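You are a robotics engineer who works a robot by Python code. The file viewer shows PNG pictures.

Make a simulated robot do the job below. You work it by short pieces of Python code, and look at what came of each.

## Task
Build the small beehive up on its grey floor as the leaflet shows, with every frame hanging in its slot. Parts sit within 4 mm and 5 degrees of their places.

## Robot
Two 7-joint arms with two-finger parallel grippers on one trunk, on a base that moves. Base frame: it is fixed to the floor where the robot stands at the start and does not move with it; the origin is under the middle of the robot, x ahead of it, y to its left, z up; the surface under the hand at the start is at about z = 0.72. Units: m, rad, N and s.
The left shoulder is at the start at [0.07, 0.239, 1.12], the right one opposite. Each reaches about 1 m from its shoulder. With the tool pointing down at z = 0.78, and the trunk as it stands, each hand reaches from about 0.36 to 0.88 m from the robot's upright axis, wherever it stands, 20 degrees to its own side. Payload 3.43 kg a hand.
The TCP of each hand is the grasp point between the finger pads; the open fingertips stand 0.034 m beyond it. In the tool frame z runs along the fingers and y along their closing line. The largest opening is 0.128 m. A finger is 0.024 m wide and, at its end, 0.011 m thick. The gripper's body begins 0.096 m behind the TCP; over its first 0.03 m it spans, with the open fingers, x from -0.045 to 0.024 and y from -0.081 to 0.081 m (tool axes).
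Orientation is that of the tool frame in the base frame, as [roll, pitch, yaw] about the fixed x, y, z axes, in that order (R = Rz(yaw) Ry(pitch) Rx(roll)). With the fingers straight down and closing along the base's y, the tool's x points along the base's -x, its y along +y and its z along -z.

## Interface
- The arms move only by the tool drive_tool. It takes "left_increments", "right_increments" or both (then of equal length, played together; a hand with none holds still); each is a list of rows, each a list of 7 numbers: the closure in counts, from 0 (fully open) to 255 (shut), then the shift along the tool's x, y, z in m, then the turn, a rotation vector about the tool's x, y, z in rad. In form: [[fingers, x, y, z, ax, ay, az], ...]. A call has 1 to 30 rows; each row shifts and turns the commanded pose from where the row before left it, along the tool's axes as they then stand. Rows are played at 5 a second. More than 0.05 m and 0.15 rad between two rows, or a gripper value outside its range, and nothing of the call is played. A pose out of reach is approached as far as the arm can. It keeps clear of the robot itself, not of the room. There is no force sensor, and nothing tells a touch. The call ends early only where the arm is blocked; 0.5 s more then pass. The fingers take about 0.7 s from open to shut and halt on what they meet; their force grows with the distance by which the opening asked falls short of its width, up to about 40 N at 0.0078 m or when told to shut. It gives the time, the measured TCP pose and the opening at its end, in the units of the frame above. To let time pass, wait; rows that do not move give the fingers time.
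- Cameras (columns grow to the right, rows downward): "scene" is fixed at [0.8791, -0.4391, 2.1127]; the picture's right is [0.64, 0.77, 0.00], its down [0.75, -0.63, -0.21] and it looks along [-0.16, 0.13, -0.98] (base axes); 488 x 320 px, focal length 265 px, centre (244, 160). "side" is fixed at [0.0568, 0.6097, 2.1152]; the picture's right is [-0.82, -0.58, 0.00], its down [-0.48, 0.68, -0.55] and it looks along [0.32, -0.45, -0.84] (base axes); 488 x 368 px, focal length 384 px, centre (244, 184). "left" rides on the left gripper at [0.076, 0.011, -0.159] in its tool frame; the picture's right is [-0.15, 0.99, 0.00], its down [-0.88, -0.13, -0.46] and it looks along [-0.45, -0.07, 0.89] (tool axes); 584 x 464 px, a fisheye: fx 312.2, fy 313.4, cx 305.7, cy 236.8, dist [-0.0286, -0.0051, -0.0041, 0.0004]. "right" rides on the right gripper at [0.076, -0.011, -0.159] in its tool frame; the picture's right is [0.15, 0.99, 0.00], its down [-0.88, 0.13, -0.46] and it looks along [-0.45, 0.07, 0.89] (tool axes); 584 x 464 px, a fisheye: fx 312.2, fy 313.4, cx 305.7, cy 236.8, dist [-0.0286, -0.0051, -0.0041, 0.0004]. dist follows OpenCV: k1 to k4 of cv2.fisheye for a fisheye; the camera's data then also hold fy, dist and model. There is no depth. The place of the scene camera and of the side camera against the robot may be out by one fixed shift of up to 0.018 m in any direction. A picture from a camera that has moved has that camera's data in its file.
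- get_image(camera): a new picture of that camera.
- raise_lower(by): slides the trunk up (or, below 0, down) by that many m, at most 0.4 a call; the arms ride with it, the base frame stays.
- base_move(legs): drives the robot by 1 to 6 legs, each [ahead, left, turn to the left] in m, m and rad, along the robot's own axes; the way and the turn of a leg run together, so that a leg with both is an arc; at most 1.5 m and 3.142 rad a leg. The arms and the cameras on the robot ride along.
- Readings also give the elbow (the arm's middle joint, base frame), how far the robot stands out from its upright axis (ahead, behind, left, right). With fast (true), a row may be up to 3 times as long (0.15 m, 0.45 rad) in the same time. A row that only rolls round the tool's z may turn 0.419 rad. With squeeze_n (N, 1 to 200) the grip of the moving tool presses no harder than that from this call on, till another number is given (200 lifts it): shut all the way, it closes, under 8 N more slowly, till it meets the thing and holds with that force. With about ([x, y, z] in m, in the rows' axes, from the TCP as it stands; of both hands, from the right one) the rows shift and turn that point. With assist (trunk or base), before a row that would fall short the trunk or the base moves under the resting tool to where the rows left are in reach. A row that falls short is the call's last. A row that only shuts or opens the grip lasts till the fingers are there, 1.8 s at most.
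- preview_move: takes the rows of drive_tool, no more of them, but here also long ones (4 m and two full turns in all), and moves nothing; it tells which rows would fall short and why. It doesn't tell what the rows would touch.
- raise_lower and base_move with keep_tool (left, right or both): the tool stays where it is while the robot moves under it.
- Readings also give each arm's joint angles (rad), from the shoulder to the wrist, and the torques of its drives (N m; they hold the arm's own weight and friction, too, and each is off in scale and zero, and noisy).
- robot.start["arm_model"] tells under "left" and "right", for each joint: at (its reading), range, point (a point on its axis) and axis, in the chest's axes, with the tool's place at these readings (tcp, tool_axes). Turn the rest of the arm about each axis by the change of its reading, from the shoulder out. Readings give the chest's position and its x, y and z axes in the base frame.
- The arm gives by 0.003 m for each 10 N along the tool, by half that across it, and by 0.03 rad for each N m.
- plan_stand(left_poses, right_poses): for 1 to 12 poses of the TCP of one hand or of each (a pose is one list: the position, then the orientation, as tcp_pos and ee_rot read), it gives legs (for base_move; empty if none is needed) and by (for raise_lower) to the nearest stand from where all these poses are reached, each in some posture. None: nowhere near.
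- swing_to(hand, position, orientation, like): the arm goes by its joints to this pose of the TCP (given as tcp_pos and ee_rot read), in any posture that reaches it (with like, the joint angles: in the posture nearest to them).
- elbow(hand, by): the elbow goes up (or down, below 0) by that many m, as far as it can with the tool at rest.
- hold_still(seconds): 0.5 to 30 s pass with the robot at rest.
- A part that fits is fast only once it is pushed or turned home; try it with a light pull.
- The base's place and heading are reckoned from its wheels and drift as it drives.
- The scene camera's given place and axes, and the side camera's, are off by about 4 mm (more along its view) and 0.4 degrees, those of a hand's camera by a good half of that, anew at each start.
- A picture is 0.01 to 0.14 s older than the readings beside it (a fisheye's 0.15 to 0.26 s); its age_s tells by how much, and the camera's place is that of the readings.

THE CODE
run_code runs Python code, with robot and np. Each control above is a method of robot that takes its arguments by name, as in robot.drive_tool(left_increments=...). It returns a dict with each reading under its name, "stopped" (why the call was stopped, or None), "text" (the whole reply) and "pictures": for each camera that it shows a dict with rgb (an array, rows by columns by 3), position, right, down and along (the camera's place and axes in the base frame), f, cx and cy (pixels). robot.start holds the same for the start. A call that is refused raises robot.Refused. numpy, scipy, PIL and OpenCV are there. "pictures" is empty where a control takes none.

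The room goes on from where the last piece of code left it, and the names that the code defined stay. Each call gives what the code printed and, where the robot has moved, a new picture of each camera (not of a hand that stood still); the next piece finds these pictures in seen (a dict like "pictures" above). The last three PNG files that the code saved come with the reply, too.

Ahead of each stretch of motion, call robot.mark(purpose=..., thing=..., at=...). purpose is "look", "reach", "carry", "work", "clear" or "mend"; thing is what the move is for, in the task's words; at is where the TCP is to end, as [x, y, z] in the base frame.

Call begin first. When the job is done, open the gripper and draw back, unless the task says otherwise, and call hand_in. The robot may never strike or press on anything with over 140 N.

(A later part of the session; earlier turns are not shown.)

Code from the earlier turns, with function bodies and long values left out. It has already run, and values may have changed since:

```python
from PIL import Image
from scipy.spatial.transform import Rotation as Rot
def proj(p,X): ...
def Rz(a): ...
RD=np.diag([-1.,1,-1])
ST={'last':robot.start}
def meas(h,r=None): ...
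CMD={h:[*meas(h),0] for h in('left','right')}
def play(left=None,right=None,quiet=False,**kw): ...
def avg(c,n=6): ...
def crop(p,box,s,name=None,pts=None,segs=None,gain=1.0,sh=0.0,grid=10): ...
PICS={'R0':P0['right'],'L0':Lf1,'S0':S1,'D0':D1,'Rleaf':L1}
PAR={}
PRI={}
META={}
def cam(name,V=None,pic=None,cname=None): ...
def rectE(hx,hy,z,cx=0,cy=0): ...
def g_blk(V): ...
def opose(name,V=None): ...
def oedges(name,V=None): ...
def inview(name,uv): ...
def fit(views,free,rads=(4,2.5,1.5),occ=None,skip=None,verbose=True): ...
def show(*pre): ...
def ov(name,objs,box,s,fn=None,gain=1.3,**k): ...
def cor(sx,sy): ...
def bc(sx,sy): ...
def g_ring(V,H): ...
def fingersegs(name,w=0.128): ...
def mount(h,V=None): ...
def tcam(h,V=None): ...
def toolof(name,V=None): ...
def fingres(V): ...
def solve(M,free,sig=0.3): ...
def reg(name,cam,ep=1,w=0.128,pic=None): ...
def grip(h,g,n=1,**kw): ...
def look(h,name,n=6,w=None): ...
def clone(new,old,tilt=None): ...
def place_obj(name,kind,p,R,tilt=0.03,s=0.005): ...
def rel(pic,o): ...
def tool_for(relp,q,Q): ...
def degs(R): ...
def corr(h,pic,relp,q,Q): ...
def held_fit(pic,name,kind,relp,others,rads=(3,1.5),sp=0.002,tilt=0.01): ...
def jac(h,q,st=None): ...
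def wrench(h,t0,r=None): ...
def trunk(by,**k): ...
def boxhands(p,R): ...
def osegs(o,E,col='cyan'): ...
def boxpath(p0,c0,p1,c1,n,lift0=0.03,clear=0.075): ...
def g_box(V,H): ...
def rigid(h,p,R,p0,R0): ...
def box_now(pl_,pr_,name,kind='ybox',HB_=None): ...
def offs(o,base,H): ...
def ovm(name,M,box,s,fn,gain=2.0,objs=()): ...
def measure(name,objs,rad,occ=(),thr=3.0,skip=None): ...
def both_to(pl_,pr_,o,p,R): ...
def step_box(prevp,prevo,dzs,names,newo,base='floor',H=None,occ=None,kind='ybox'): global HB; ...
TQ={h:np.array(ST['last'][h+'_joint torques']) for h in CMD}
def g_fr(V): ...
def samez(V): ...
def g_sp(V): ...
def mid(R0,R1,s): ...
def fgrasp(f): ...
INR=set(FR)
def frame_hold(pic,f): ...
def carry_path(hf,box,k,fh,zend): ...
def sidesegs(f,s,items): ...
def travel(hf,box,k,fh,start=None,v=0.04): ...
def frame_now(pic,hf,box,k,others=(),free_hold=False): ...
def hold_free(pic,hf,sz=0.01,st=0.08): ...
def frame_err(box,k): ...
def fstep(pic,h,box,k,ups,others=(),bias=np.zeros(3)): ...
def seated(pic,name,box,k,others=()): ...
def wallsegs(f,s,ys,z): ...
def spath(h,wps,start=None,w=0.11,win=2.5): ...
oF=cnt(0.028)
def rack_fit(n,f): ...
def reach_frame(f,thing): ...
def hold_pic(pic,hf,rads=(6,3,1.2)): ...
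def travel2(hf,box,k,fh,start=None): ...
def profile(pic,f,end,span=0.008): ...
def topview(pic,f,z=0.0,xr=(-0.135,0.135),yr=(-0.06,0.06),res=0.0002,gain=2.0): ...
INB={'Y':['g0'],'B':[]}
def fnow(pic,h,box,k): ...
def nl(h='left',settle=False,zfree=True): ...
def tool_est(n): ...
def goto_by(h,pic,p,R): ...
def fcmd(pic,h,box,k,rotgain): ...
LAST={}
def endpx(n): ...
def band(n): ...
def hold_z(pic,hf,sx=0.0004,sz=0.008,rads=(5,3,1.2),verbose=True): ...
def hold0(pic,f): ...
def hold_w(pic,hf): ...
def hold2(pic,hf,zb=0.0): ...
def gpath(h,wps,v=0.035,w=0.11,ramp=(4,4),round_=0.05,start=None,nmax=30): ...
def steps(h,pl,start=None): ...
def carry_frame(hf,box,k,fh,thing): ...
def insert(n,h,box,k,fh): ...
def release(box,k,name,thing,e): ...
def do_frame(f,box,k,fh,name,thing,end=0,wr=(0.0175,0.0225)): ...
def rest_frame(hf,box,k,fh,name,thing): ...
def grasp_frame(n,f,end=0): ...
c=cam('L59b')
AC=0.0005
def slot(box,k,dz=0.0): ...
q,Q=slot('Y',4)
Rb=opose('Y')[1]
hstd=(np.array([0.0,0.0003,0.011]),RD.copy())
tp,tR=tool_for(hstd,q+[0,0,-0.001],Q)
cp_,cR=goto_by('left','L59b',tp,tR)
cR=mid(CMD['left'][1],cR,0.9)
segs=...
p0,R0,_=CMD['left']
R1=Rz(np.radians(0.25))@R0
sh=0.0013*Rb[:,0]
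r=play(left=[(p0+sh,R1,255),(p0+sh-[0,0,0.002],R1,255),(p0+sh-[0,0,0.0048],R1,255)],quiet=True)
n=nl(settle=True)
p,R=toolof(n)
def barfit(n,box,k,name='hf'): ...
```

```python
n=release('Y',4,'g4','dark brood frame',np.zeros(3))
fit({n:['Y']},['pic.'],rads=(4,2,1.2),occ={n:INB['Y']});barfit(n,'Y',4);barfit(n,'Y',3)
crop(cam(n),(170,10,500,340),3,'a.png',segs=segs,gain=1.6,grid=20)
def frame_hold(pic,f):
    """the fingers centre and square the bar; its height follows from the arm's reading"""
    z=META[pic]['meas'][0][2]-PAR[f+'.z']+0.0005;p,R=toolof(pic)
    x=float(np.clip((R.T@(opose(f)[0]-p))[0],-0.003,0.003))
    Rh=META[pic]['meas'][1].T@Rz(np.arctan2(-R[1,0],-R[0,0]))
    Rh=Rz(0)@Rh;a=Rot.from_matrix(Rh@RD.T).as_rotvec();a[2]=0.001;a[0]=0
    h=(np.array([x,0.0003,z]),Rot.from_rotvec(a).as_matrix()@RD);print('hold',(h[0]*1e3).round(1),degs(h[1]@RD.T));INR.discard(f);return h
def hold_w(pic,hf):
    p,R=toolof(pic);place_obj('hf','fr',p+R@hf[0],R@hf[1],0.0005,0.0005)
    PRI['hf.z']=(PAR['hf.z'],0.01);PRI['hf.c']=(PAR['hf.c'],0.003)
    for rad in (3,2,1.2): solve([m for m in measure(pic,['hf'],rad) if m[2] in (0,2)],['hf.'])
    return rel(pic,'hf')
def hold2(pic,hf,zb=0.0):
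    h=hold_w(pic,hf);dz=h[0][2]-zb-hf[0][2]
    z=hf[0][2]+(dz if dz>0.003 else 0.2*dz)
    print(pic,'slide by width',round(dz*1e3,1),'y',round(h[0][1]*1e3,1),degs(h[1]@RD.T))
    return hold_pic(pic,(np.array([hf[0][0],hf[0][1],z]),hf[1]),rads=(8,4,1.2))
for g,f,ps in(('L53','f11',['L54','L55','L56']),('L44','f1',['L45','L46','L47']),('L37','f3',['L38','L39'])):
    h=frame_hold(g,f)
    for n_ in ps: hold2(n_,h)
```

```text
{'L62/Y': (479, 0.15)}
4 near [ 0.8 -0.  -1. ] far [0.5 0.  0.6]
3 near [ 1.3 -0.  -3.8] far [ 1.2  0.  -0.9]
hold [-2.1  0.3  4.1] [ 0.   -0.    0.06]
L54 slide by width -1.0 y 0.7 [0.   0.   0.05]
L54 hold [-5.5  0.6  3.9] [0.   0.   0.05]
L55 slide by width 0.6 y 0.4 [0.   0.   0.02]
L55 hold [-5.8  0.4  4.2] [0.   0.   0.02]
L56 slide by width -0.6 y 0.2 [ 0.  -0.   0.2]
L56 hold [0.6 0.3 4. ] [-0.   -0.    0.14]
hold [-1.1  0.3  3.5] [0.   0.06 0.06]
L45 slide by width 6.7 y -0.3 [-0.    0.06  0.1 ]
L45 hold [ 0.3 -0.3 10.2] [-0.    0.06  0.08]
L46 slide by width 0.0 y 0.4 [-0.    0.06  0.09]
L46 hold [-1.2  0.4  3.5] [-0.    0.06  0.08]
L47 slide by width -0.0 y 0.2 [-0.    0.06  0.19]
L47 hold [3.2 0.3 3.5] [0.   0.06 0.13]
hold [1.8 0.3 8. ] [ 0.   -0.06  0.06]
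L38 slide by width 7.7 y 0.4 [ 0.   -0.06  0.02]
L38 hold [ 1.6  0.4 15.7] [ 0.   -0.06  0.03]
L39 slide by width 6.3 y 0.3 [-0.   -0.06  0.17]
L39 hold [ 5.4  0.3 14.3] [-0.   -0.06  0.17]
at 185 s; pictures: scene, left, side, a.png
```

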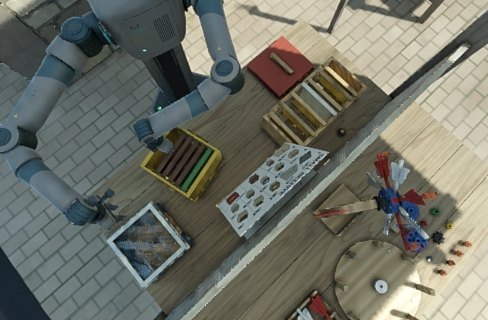

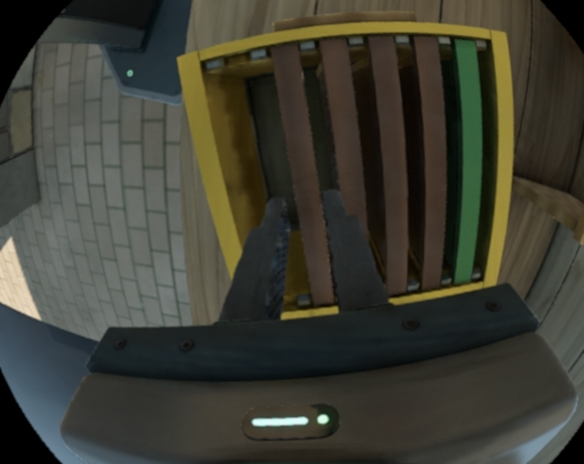

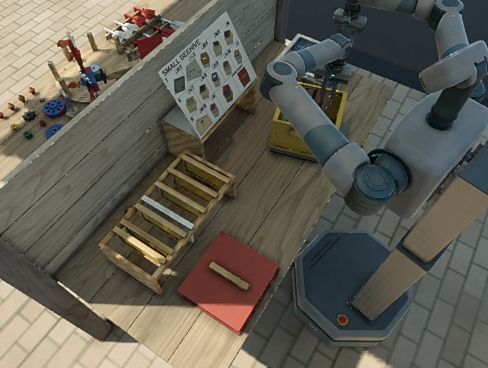

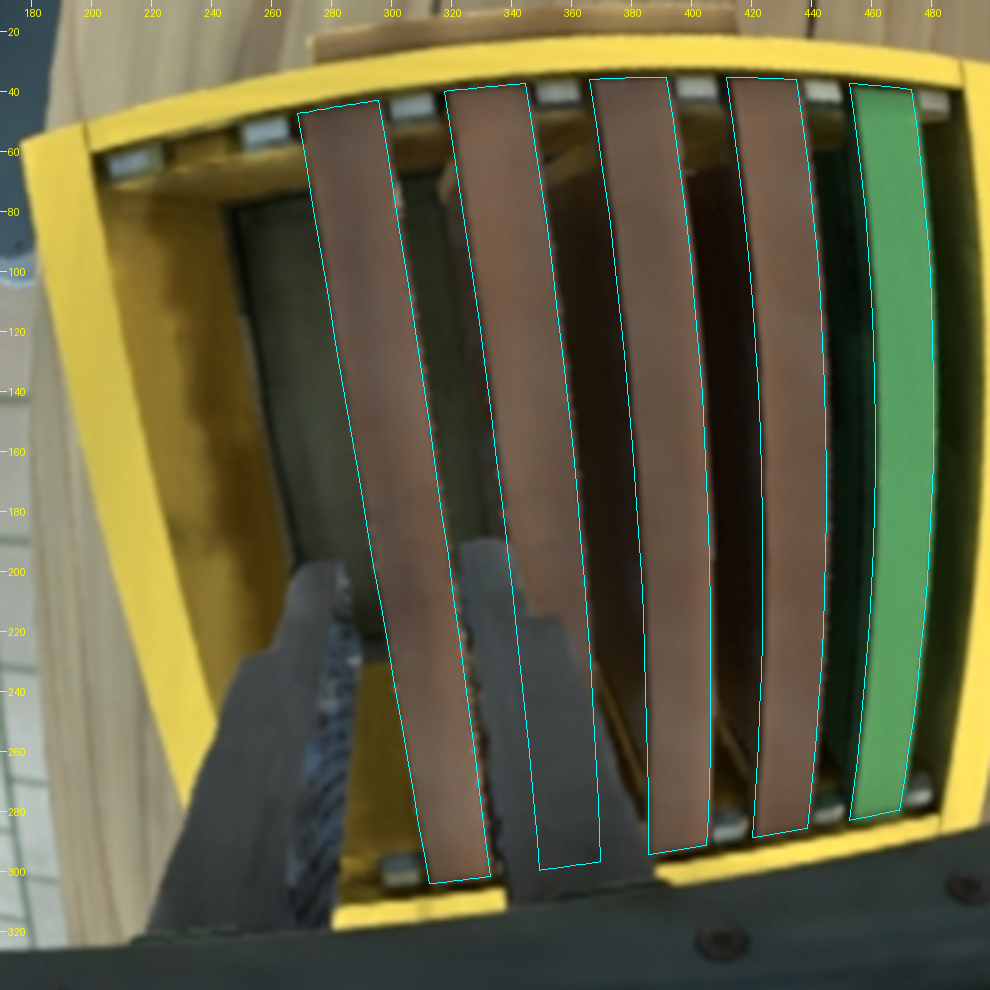

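```python
def fetch(f,box,k,fh,thing,end=0,wr=(0.0175,0.0225)):
    n=reach_frame(f,thing);out=grasp_frame(n,f,end)
    if out is None: print('grasp blocked');return
    ng,hf=out;LAST.update(hf=hf,ng=ng,zb=0.0)
    if not wr[0]<ST['last']['left_grip_width']<wr[1]: print('odd width');return
    print('z by width at grasp',round(hold_w(ng,hf)[0][2]*1e3,1))
    n,h1=carry_frame(hf,box,k,fh,thing);LAST.update(n=n,h=h1);fnow(n,h1,box,k)
    B=(200,0,380,330);Image.fromarray(np.hstack([ov(ng,[],B,2.6,gain=1.3),ov(n,[],B,2.6,gain=1.3),ov(n,['hf',box],B,2.6,gain=1.3)])).save('a.png')
fetch('f6','Y',5,0.149,'white board')
```

```text
L63 f6 moved [0.1 0.1 0. ] yaw 2.53
corr [  3.3  -1.6 -40. ] [-0.26  0.02  0.28]
down F [ 4.58 -3.38 -1.23  0.86  1.2   0.08] z err 0.1
width 0.0195
hold [1.6 0.3 3.4] [ 0.   -0.06  0.06]
z by width at grasp 4.3
L65 slide by width 0.7 y 0.2 [-0.   -0.06  0.11]
L65 hold [1.  0.2 3.6] [-0.   -0.06  0.1 ]
(29, np.float64(0.0337), np.float64(0.068))
width 0.0194 stopped None
L66 slide by width 1.1 y 0.2 [-0.   -0.06  0.11]
L66 hold [0.9 0.2 3.7] [-0.   -0.06  0.1 ]
L66 off (across,along,up) [ -3.9   2.3 173.5] rot [-0.01 -0.22 -0.3 ] w 0.0194
at 201 s; pictures: scene, left, side, a.png
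```

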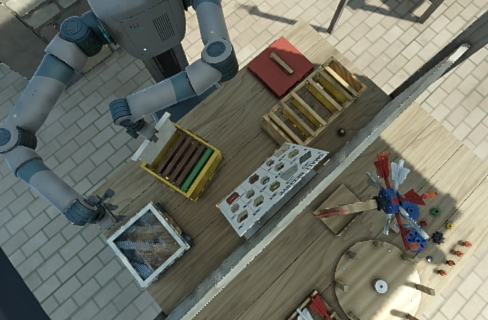

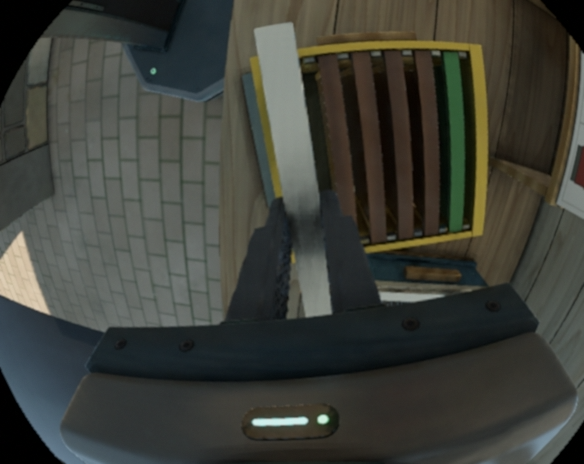

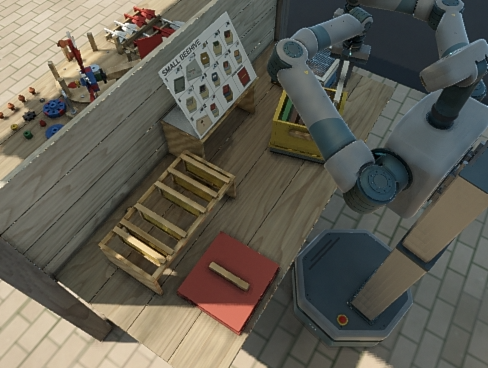

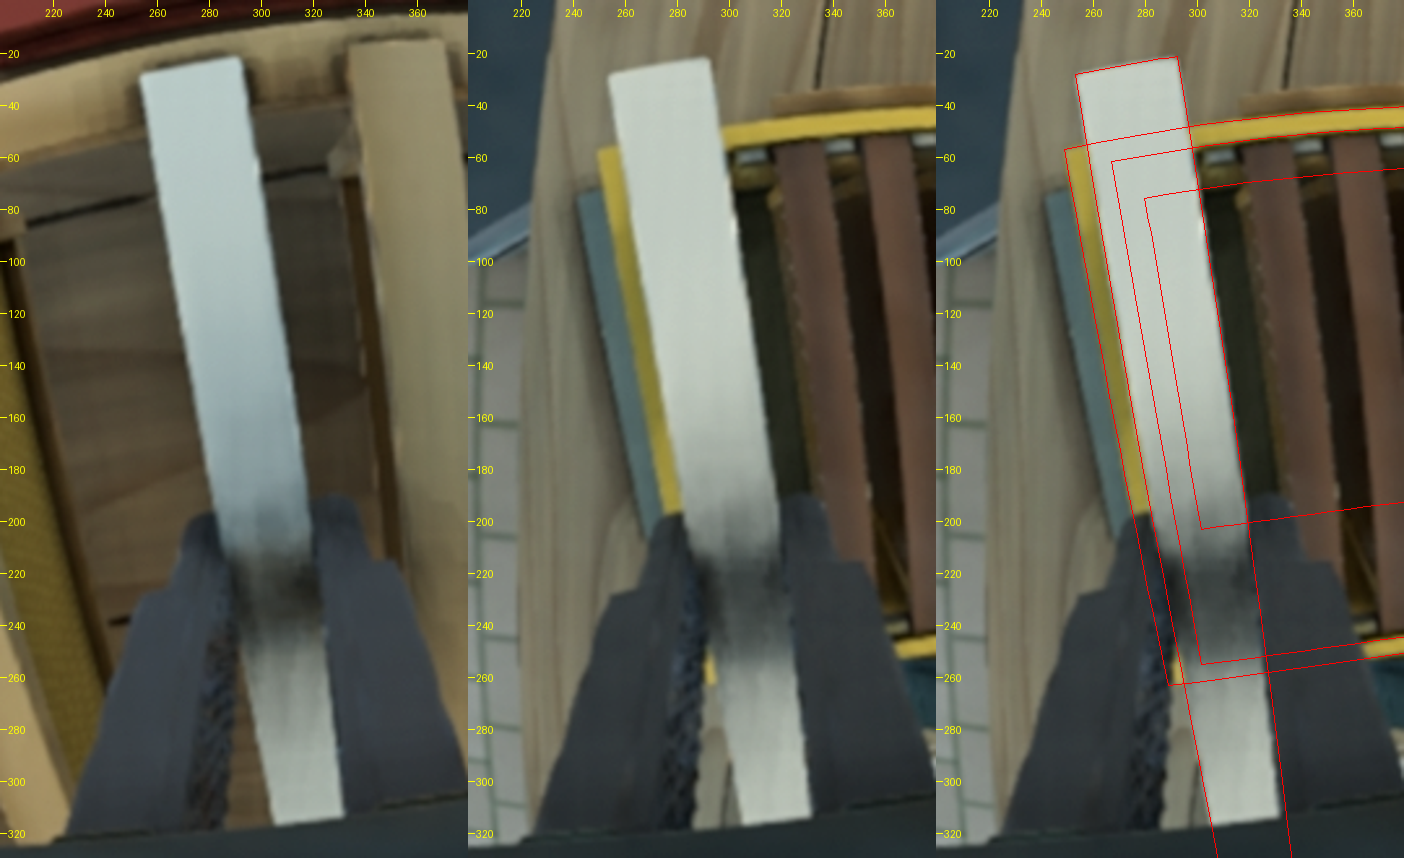

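```python
def seat(box,k,fh,name,thing):
    n2,e,F,sh=insert(LAST['n'],LAST['h'],box,k,fh);LAST.update(n=n2,e=e);B=(170,0,450,330)
    ims=[ov(n2,[],B,2.4,gain=1.4)]
    if e[2]<-0.003 and sh<0.0013 and F[2]<14:
        n=release(box,k,name,thing,e);fit({n:[box]},['pic.'],rads=(4,2,1.2),occ={n:INB[box]},verbose=False);barfit(n,box,k)
        sg=[]
        for j in range(6): sg+=osegs(box,rectE(0.010,0.115,-0.005,(2.5-j)*0.036+AC,0),'cyan')
        ims.append(crop(cam(n),B,2.4,None,segs=sg[4*k:4*k+4],gain=1.4,grid=20))
    else: print('NOT RELEASED')
    Image.fromarray(np.hstack(ims)).save('a.png')
seat('Y',5,0.149,'g5','white board')
```

```text
L66 off (across,along,up) [ -3.9   2.3 173.5] rot [ 0.01 -0.22 -0.32] w 0.0194
L67 off (across,along,up) [ 0.1  0.3 17.9] rot [ 0.29 -0.1   0.27] w 0.0194
z in hand by width 4.2 used 3.7
L68 off (across,along,up) [-0.5  1.3 -3.3] rot [0.09 0.06 0.19] w 0.0194
L68 hold [0.2 0.2 3.8] [-0.   -0.06  0.12]
F [ 3.36 -2.41  8.89  0.88  0.67 -0.07] shift in hand [-0.7 -0.   0.1]
5 near [0.1 0.9 4.6] far [0.4 0.9 5. ]
at 207 s; pictures: scene, left, side, a.png
```

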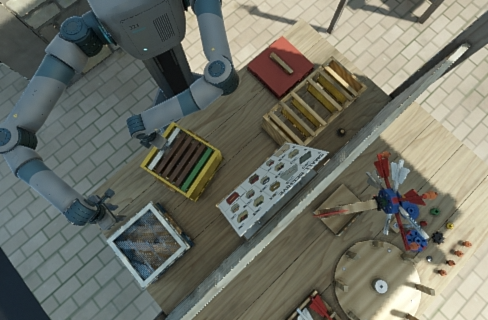

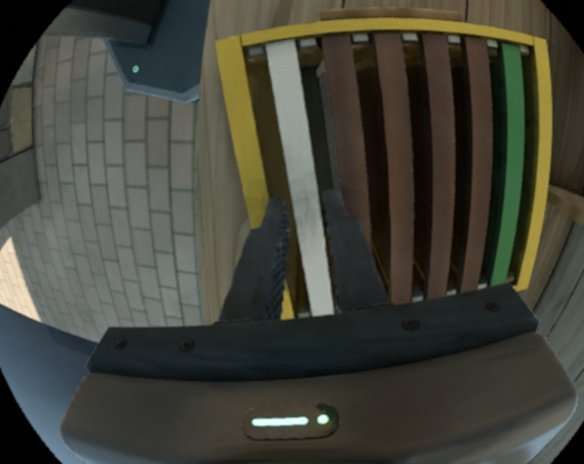

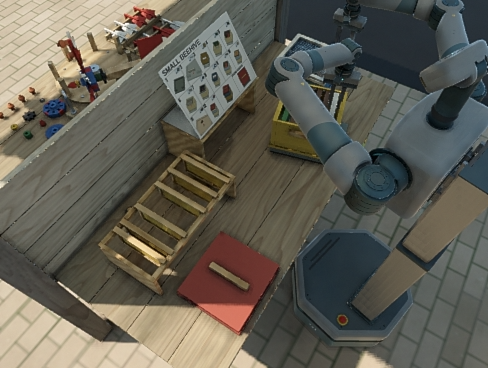

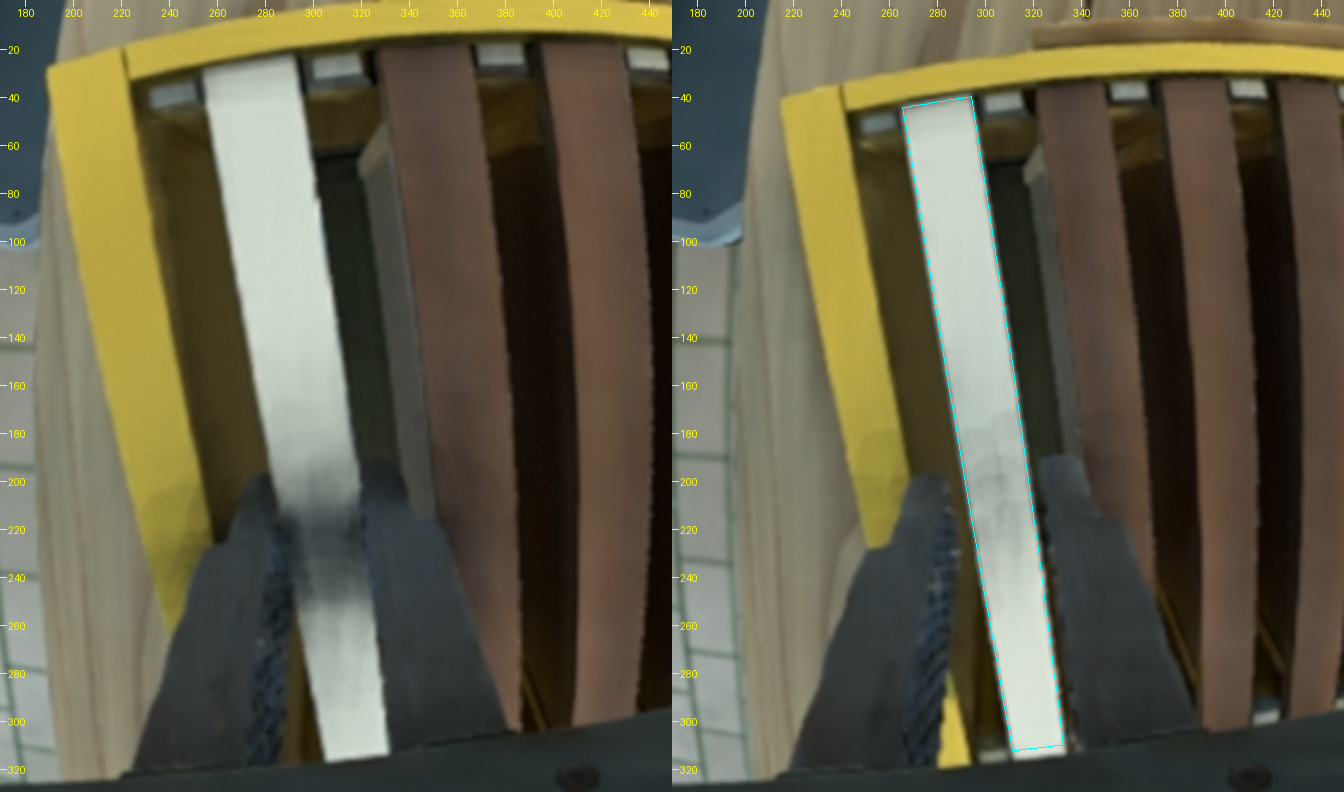

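```python
n=look('left','L69b',12)
fit({n:['Y']},['pic.'],rads=(4,2,1.2),occ={n:INB['Y']});show('pic.L69b.')
for k in range(6): barfit(n,'Y',k)
sg=[]
for j in range(6): sg+=osegs('Y',rectE(0.010,0.115,-0.005,(2.5-j)*0.036+AC,0),'cyan')
crop(cam(n),(200,10,560,340),3.6,'a.png',segs=sg+list(oedges('Y'))[:8],gain=1.4,grid=20)
s=cam(None,pic=avg('scene',16),cname='scene');q,Q=slot('Y',3,-0.005)
u,v=proj(s,q).astype(int);crop(s,(u-45,v-45,u+45,v+45),10,'b.png',gain=1.5,sh=0.8,grid=10)
d=cam(None,pic=avg('side',16),cname='side');u,v=proj(d,q).astype(int);crop(d,(u-50,v-50,u+50,v+50),9,'c.png',gain=1.5,sh=0.8,grid=10)
```

```text
{'L69b/Y': (282, 0.08)}
pic.L69b.0=1.0(0.3) pic.L69b.1=-0.3(0.3) pic.L69b.2=-1.9(0.3) pic.L69b.3=0.01(0.08) pic.L69b.4=-0.00(0.07) pic.L69b.5=-0.03(0.05)
0 near [ 0.4 -0.   0.2] far [-0.4  0.   0.1]
1 near [ 0.7 -0.   0.5] far [-0.5  0.   0.4]
2 near [0. 0. 2.] far [1.1 0.  2. ]
3 near [-0.7 -0.   0.8] far [1.5 0.  0.9]
4 near [1.9 0.7 4.7] far [2.2 0.7 4.6]
5 near [0.2 0.8 5.3] far [0.5 0.8 5.4]
at 207 s; pictures: a.png, b.png, c.png
```

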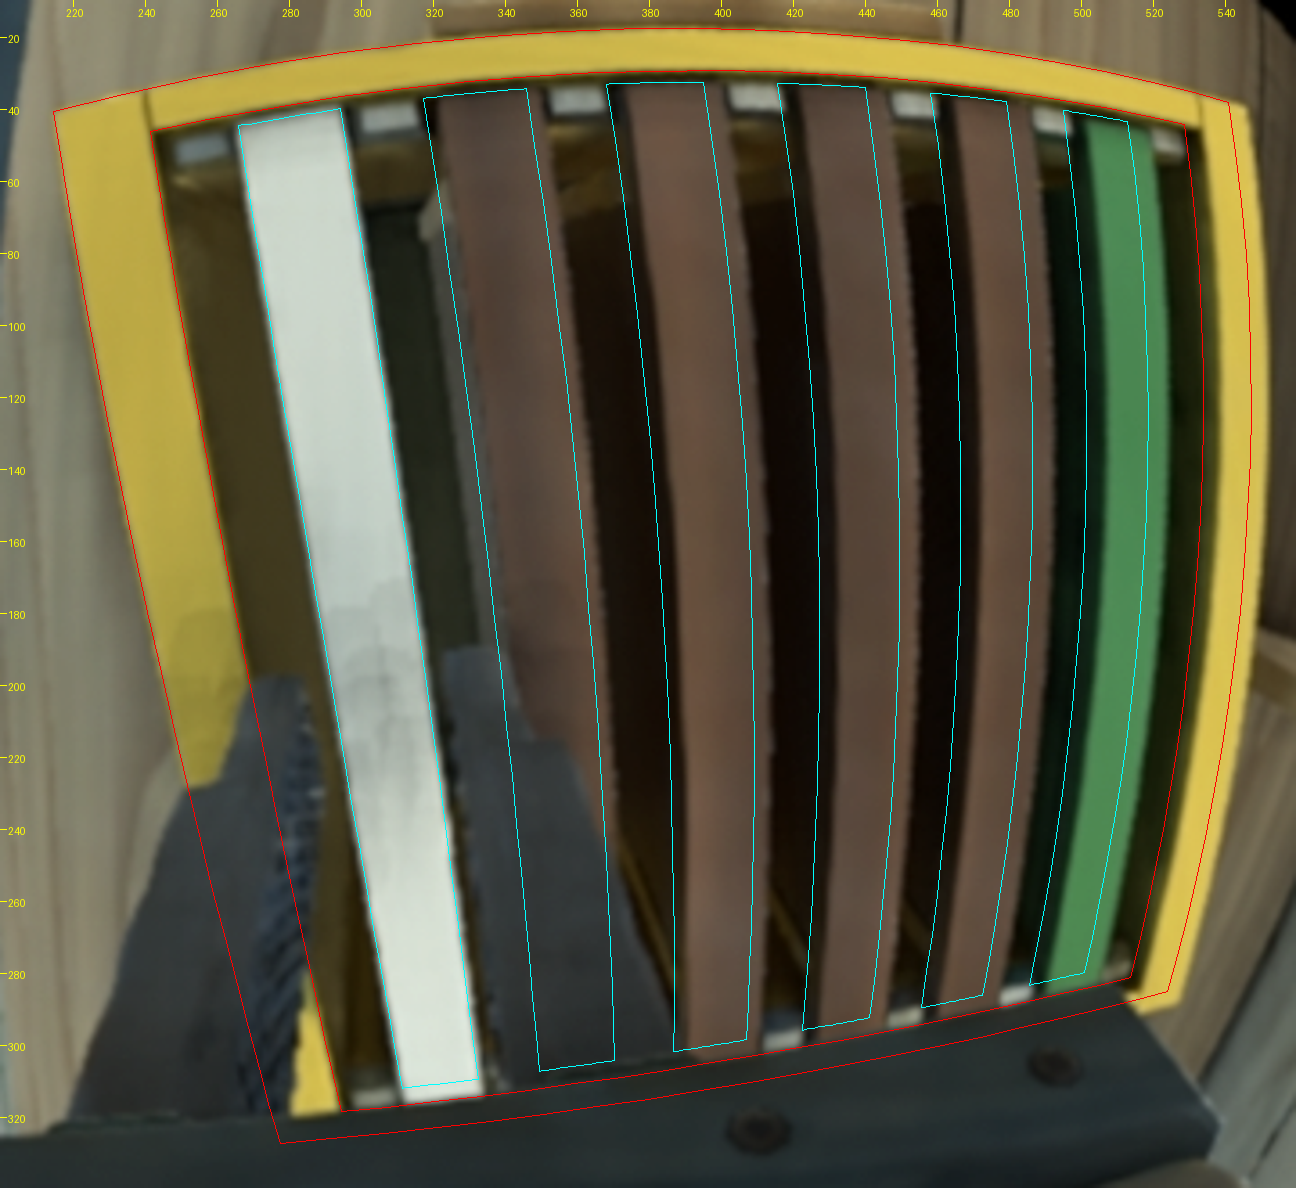

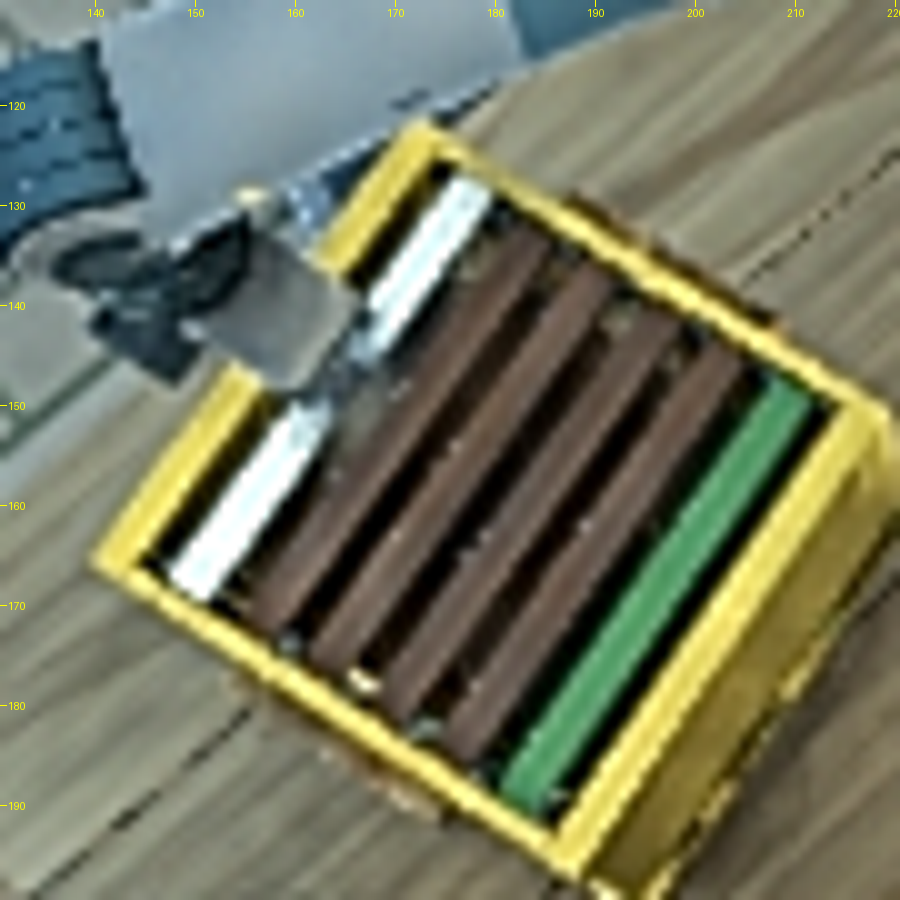

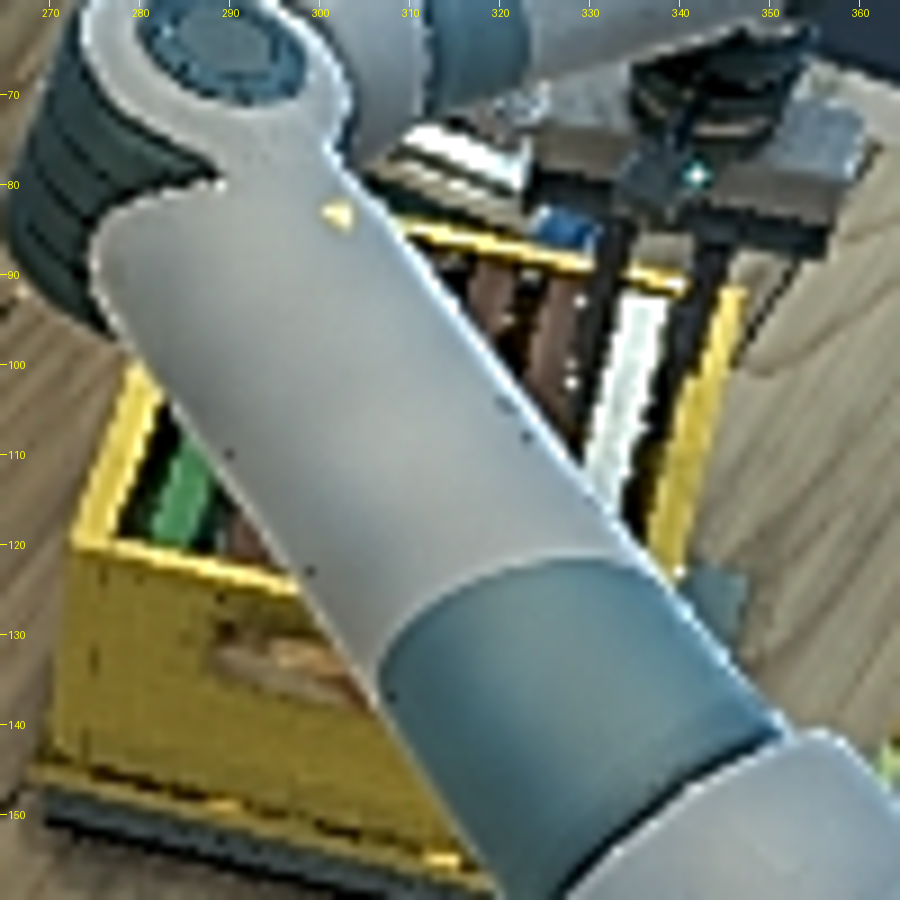

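```python
n='L69b';print(META[n]['meas'][0],META[n]['cmd'][0],[ (PAR[f'pic.{n}.{i}'],PRI[f'pic.{n}.{i}']) for i in range(6)])
for i in range(6): PRI[f'pic.{n}.{i}']=(0,0.006 if i<3 else 0.015)
PAR[f'pic.{n}.2']=-0.007
M=fit({n:['Y']},['pic.'],rads=(8,6,4,2,1.2),occ={n:INB['Y']});show('pic.L69b.')
for k in range(6): barfit(n,'Y',k)
crop(cam(n),(200,10,560,340),3.6,'a.png',segs=sg+list(oedges('Y'))[:8],gain=1.8,grid=20)
print(ST['last']['text'])
```

```text
[ 0.4031 -0.5234  0.9893] [ 0.4056 -0.525   0.9931] [(0.0010062523307884058, (0.0, 0.0007)), (-0.00030249355514787416, (0.0, 0.0007)), (-0.0018777974018092925, (0.0, 0.0007)), (0.00016679014159868262, (0.0, 0.0015)), (-8.542120234063416e-05, (0.0, 0.0015)), (-0.0004471536288430144, (0.0, 0.0015))]
{'L69b/Y': (386, 0.09)}
pic.L69b.0=1.9(1.3) pic.L69b.1=0.9(0.6) pic.L69b.2=-6.2(0.8) pic.L69b.3=-0.15(0.16) pic.L69b.4=0.51(0.29) pic.L69b.5=0.07(0.07)
0 near [ 1.3 -0.   0.1] far [ 1.2 -0.   0.4]
1 near [ 1.2 -0.   0.8] far [ 1.9  0.  -0.2]
2 near [ 1.9 -0.  -0.5] far [ 2.1 -0.  -0.8]
3 near [ 2.4 -0.  -2.8] far [1.5 0.  0.4]
4 near [0.9 0.  0.8] far [1.3 0.  2.1]
5 near [-0.7 -0.   1.2] far [0.1 0.  2.6]
t: 206.7
left_tcp_pos: [0.4031, -0.5234, 0.9893]
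left_ee_rot: [3.141, -0.003, 1.885]
left_grip_width: 0.0244
left_joint angles: [1.679, -0.215, -1.785, 1.529, 1.686, -1.339, 0.641]
left_joint torques: [23.1, 2.08, 11.33, -0.98, 0.33, 0.22, -0.32]
left_elbow: [0.475, -0.2011, 1.3021]
right_tcp_pos: [0.5291, -0.8278, 1.0088]
right_ee_rot: [-3.141, -0.004, 1.616]
right_grip_width: 0.0457
right_joint angles: [1.576, 1.028, -1.623, 1.419, 1.581, -1.524, 1.74]
right_joint torques: [20.14, 0.55, 8.4, 0.64, -0.19, -0.04, 0.08]
right_elbow: [0.1881, -0.8687, 1.2625]
left joints allow a turn about the tool's z of: [3.491, -2.443]
trunk travel left (down, up): [-0.746, 0.194]
robot x, y, heading: [-0.0219, -0.228, -0.177]
stands out: [0.716, 0.299, 0.307, 0.662]
chest position: [-0.0155, -0.2327, 1.2638]
chest axes: [[0.9842, -0.1771, -0.0042], [0.1771, 0.9842, 0.0026], [0.0037, -0.0033, 1.0]]
at 207 s; pictures: a.png
```

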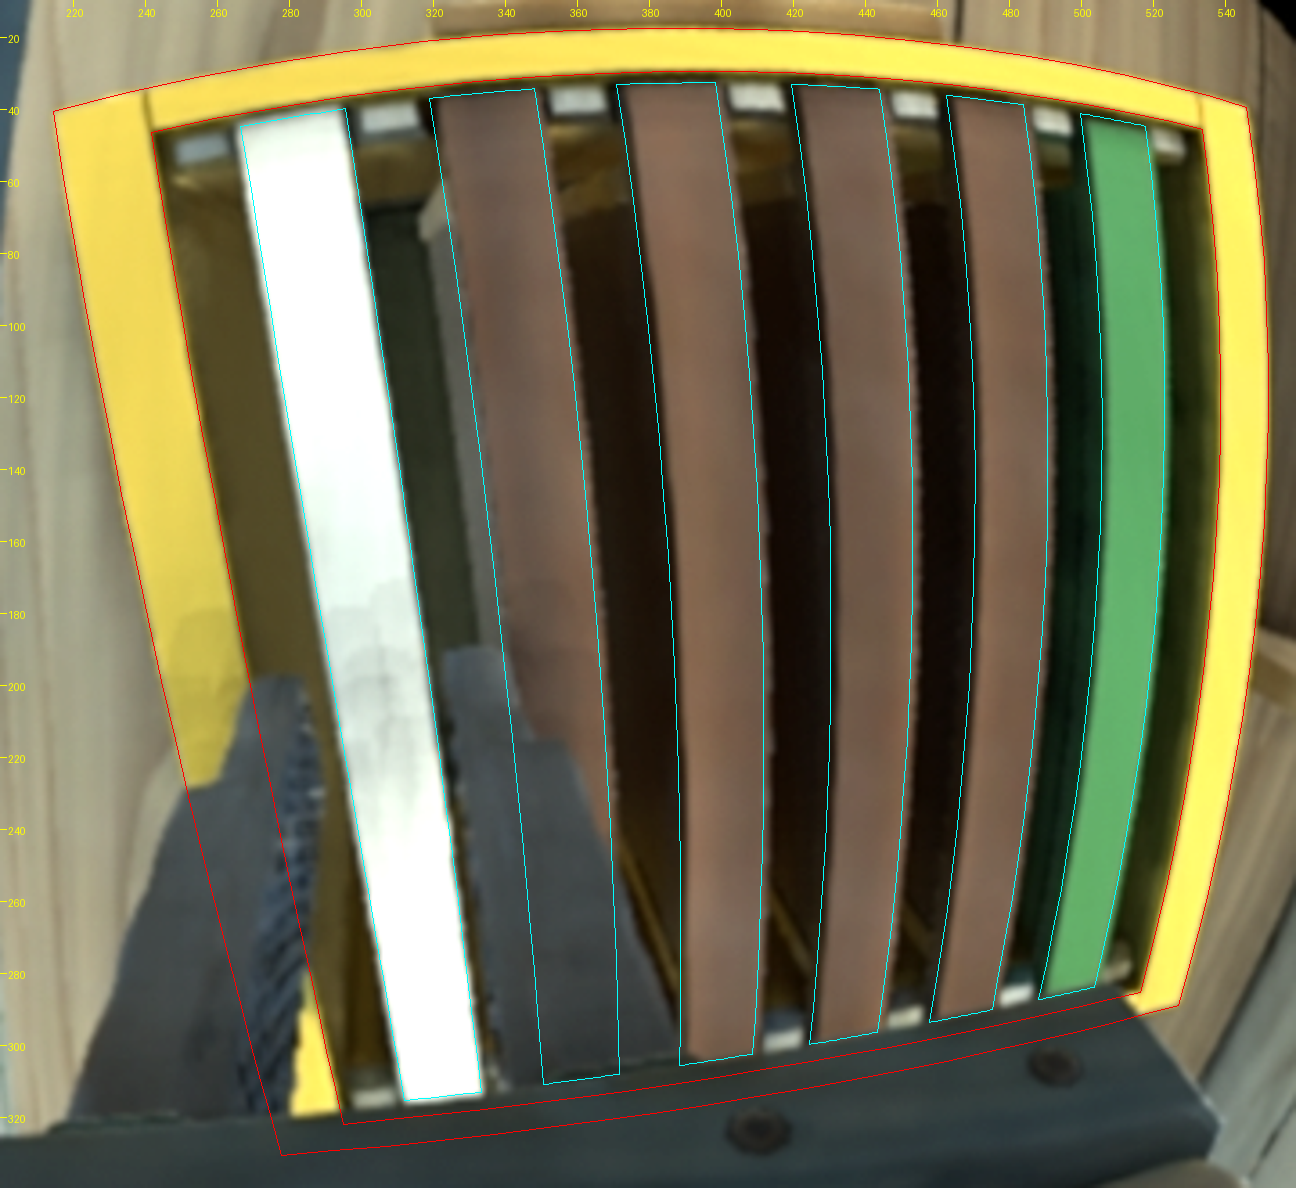

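```python
n=look('right','R70',12)
ov(n,['e0'],(0,0,584,464),2.4,'a.png',gain=1.0)
pe,Re=opose('e0');print(pe,degs(Re))
s=cam(None,pic=avg('scene',24),cname='scene');u,v=proj(s,pe).astype(int);crop(s,(u-55,v-55,u+55,v+55),9,'b.png',gain=1.3,sh=0.8,grid=10)
d=cam(None,pic=avg('side',24),cname='side');u,v=proj(d,pe).astype(int);crop(d,(u-50,v-40,u+50,v+50),10,'c.png',gain=1.3,sh=0.8,grid=10)
```

```text
[ 0.683  -0.8534  0.8601] [0.   0.   2.73]
at 207 s; pictures: a.png, b.png, c.png
```

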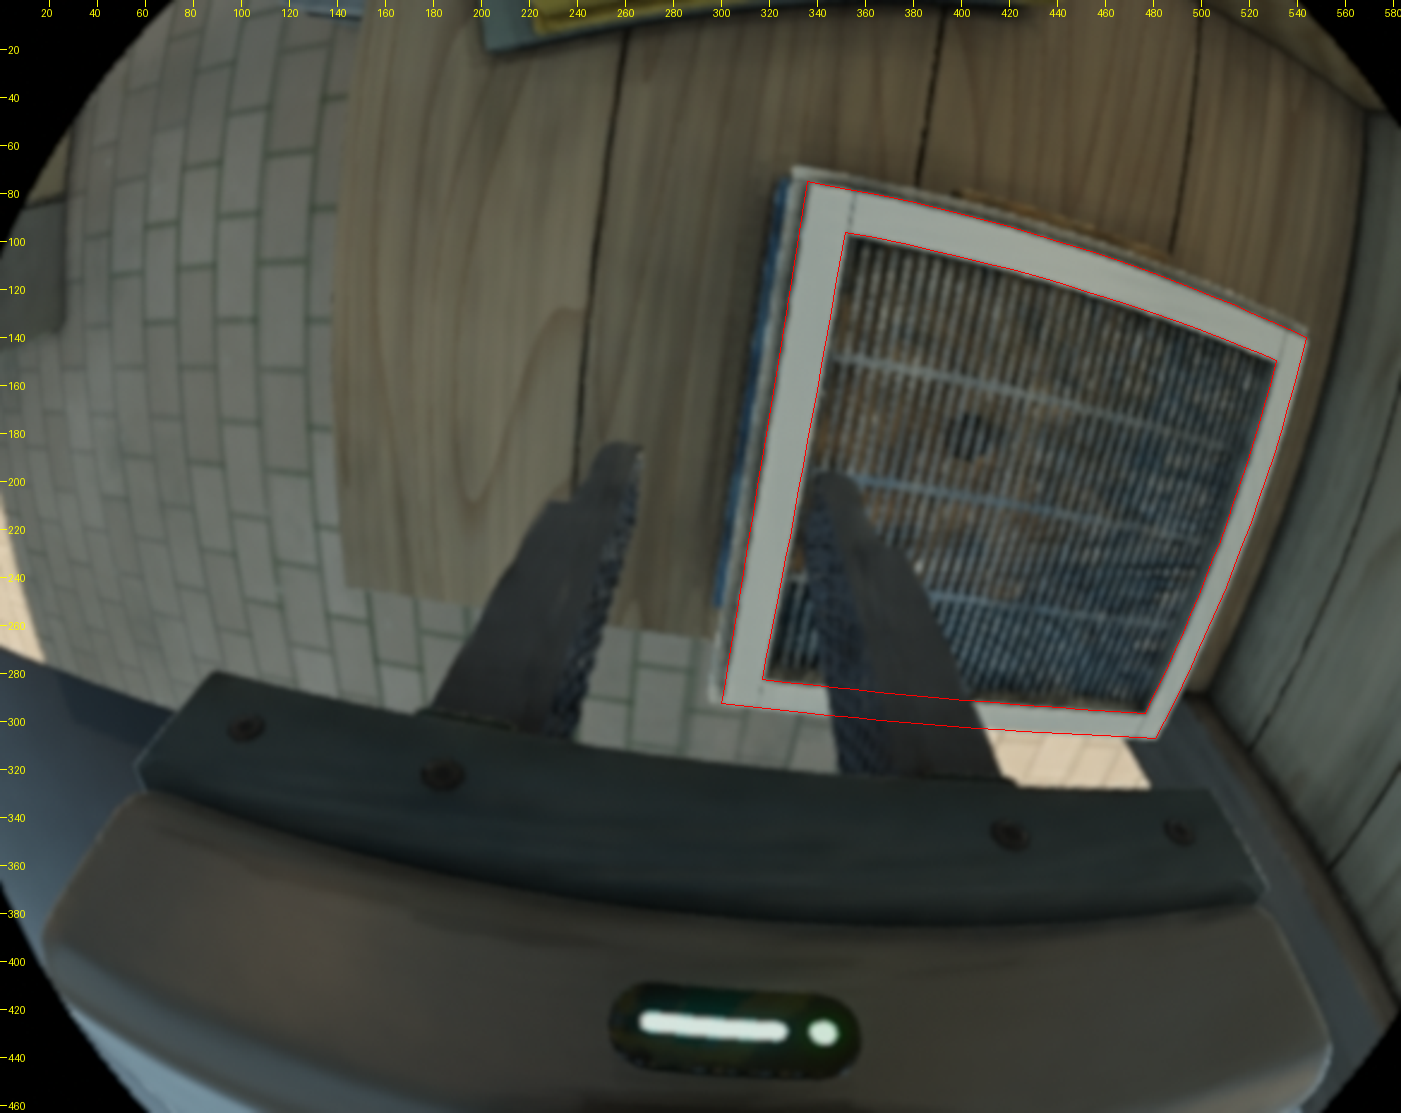

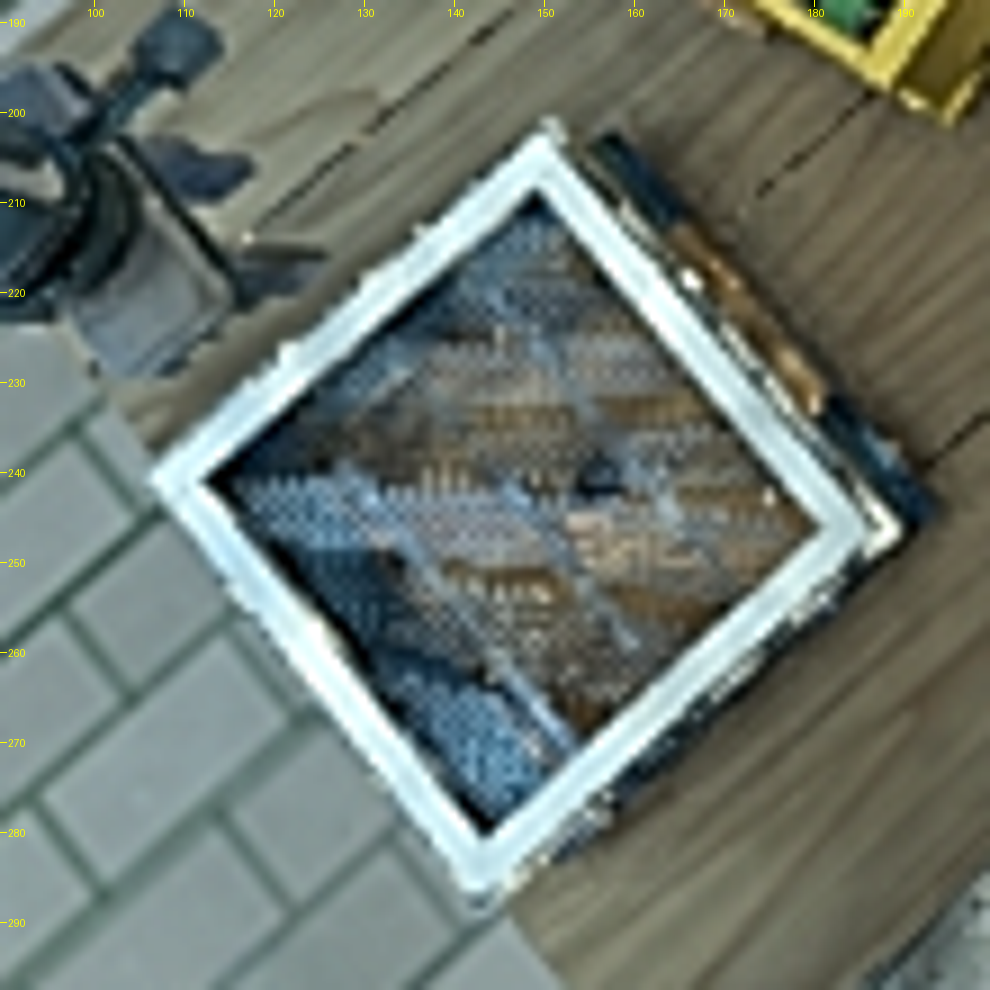

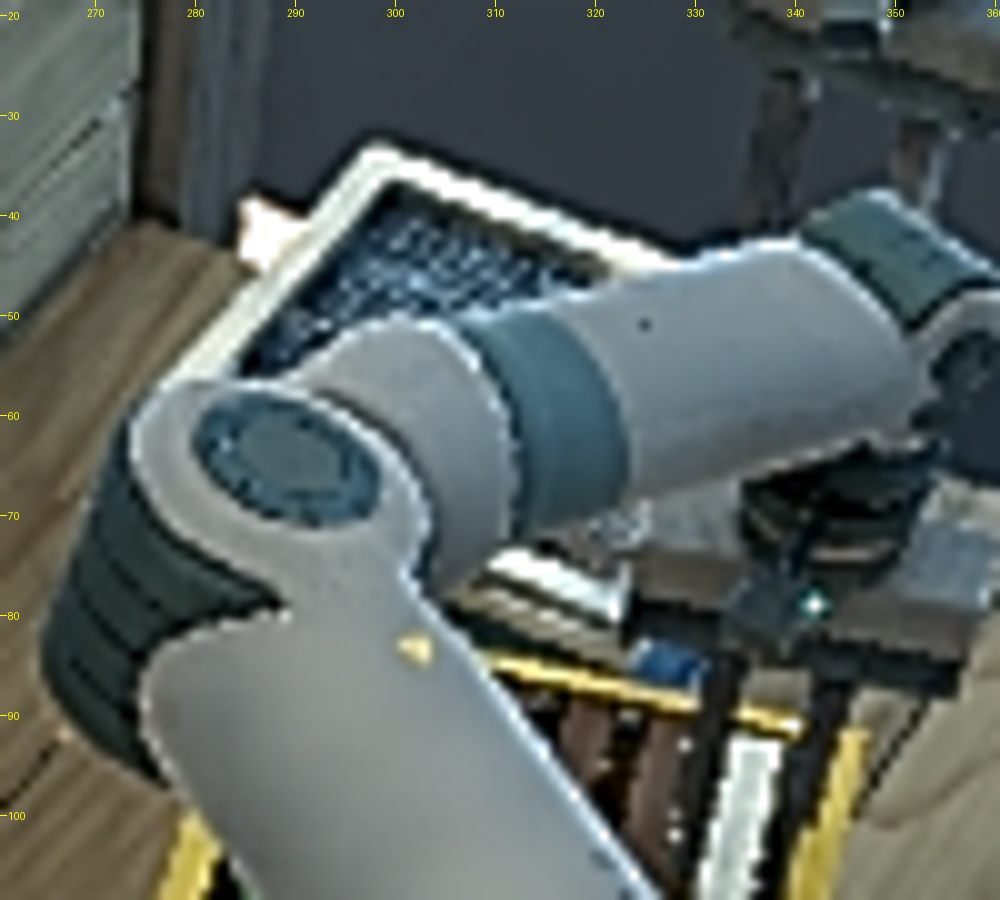

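```python
M=fit({'R70':['e0']},['e0.'],rads=(3,1.5));show('e0.')
pe,Re=opose('e0')
for n in PICS:
    if n in META and META[n]['cam'] in('left','right'):
        c=cam(n);v=pe-c['position']
        if v@c['along']>0.05:
            uv=proj(c,np.array([pe+Re@[sx*0.13,sy*0.125,0] for sx in(-1,1) for sy in(-1,1)]))
            k=inview(n,uv).sum()
            if k>=2: print(n,k,c['position'].round(3),uv.round(0).tolist())
ov('R70',[],(290,60,400,200),8,'a.png',gain=1.8,sh=0.8);ov('R70',[],(440,100,560,320),5,'b.png',gain=2.2,sh=0.8);ov('R70',[],(280,230,420,320),8,'c.png',gain=1.8,sh=0.8)
```

```text
{'R70/e0': (448, 0.2)}
e0.x=684.2(0.1) e0.y=-854.1(0.1) e0.z=860.6(0.2) e0.c=2.64(0.06)
R0 2 [ 0.353 -0.431  1.21 ] [[6.0, 211.0], [87.0, 218.0], [41.0, 316.0], [123.0, 342.0]]
L1 2 [ 0.499 -0.234  1.24 ] [[14.0, 277.0], [56.0, 244.0], [74.0, 358.0], [130.0, 347.0]]
R1 2 [ 0.508 -0.621  1.217] [[66.0, -56.0], [235.0, -134.0], [137.0, 34.0], [277.0, 11.0]]
L2 3 [ 0.498 -0.234  1.379] [[44.0, 249.0], [93.0, 214.0], [95.0, 324.0], [152.0, 307.0]]
R16 4 [ 0.518 -0.754  1.168] [[305.0, 293.0], [343.0, 78.0], [480.0, 307.0], [543.0, 142.0]]
R70 4 [ 0.519 -0.754  1.168] [[304.0, 293.0], [341.0, 78.0], [480.0, 307.0], [542.0, 141.0]]
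at 207 s; pictures: a.png, b.png, c.png
```

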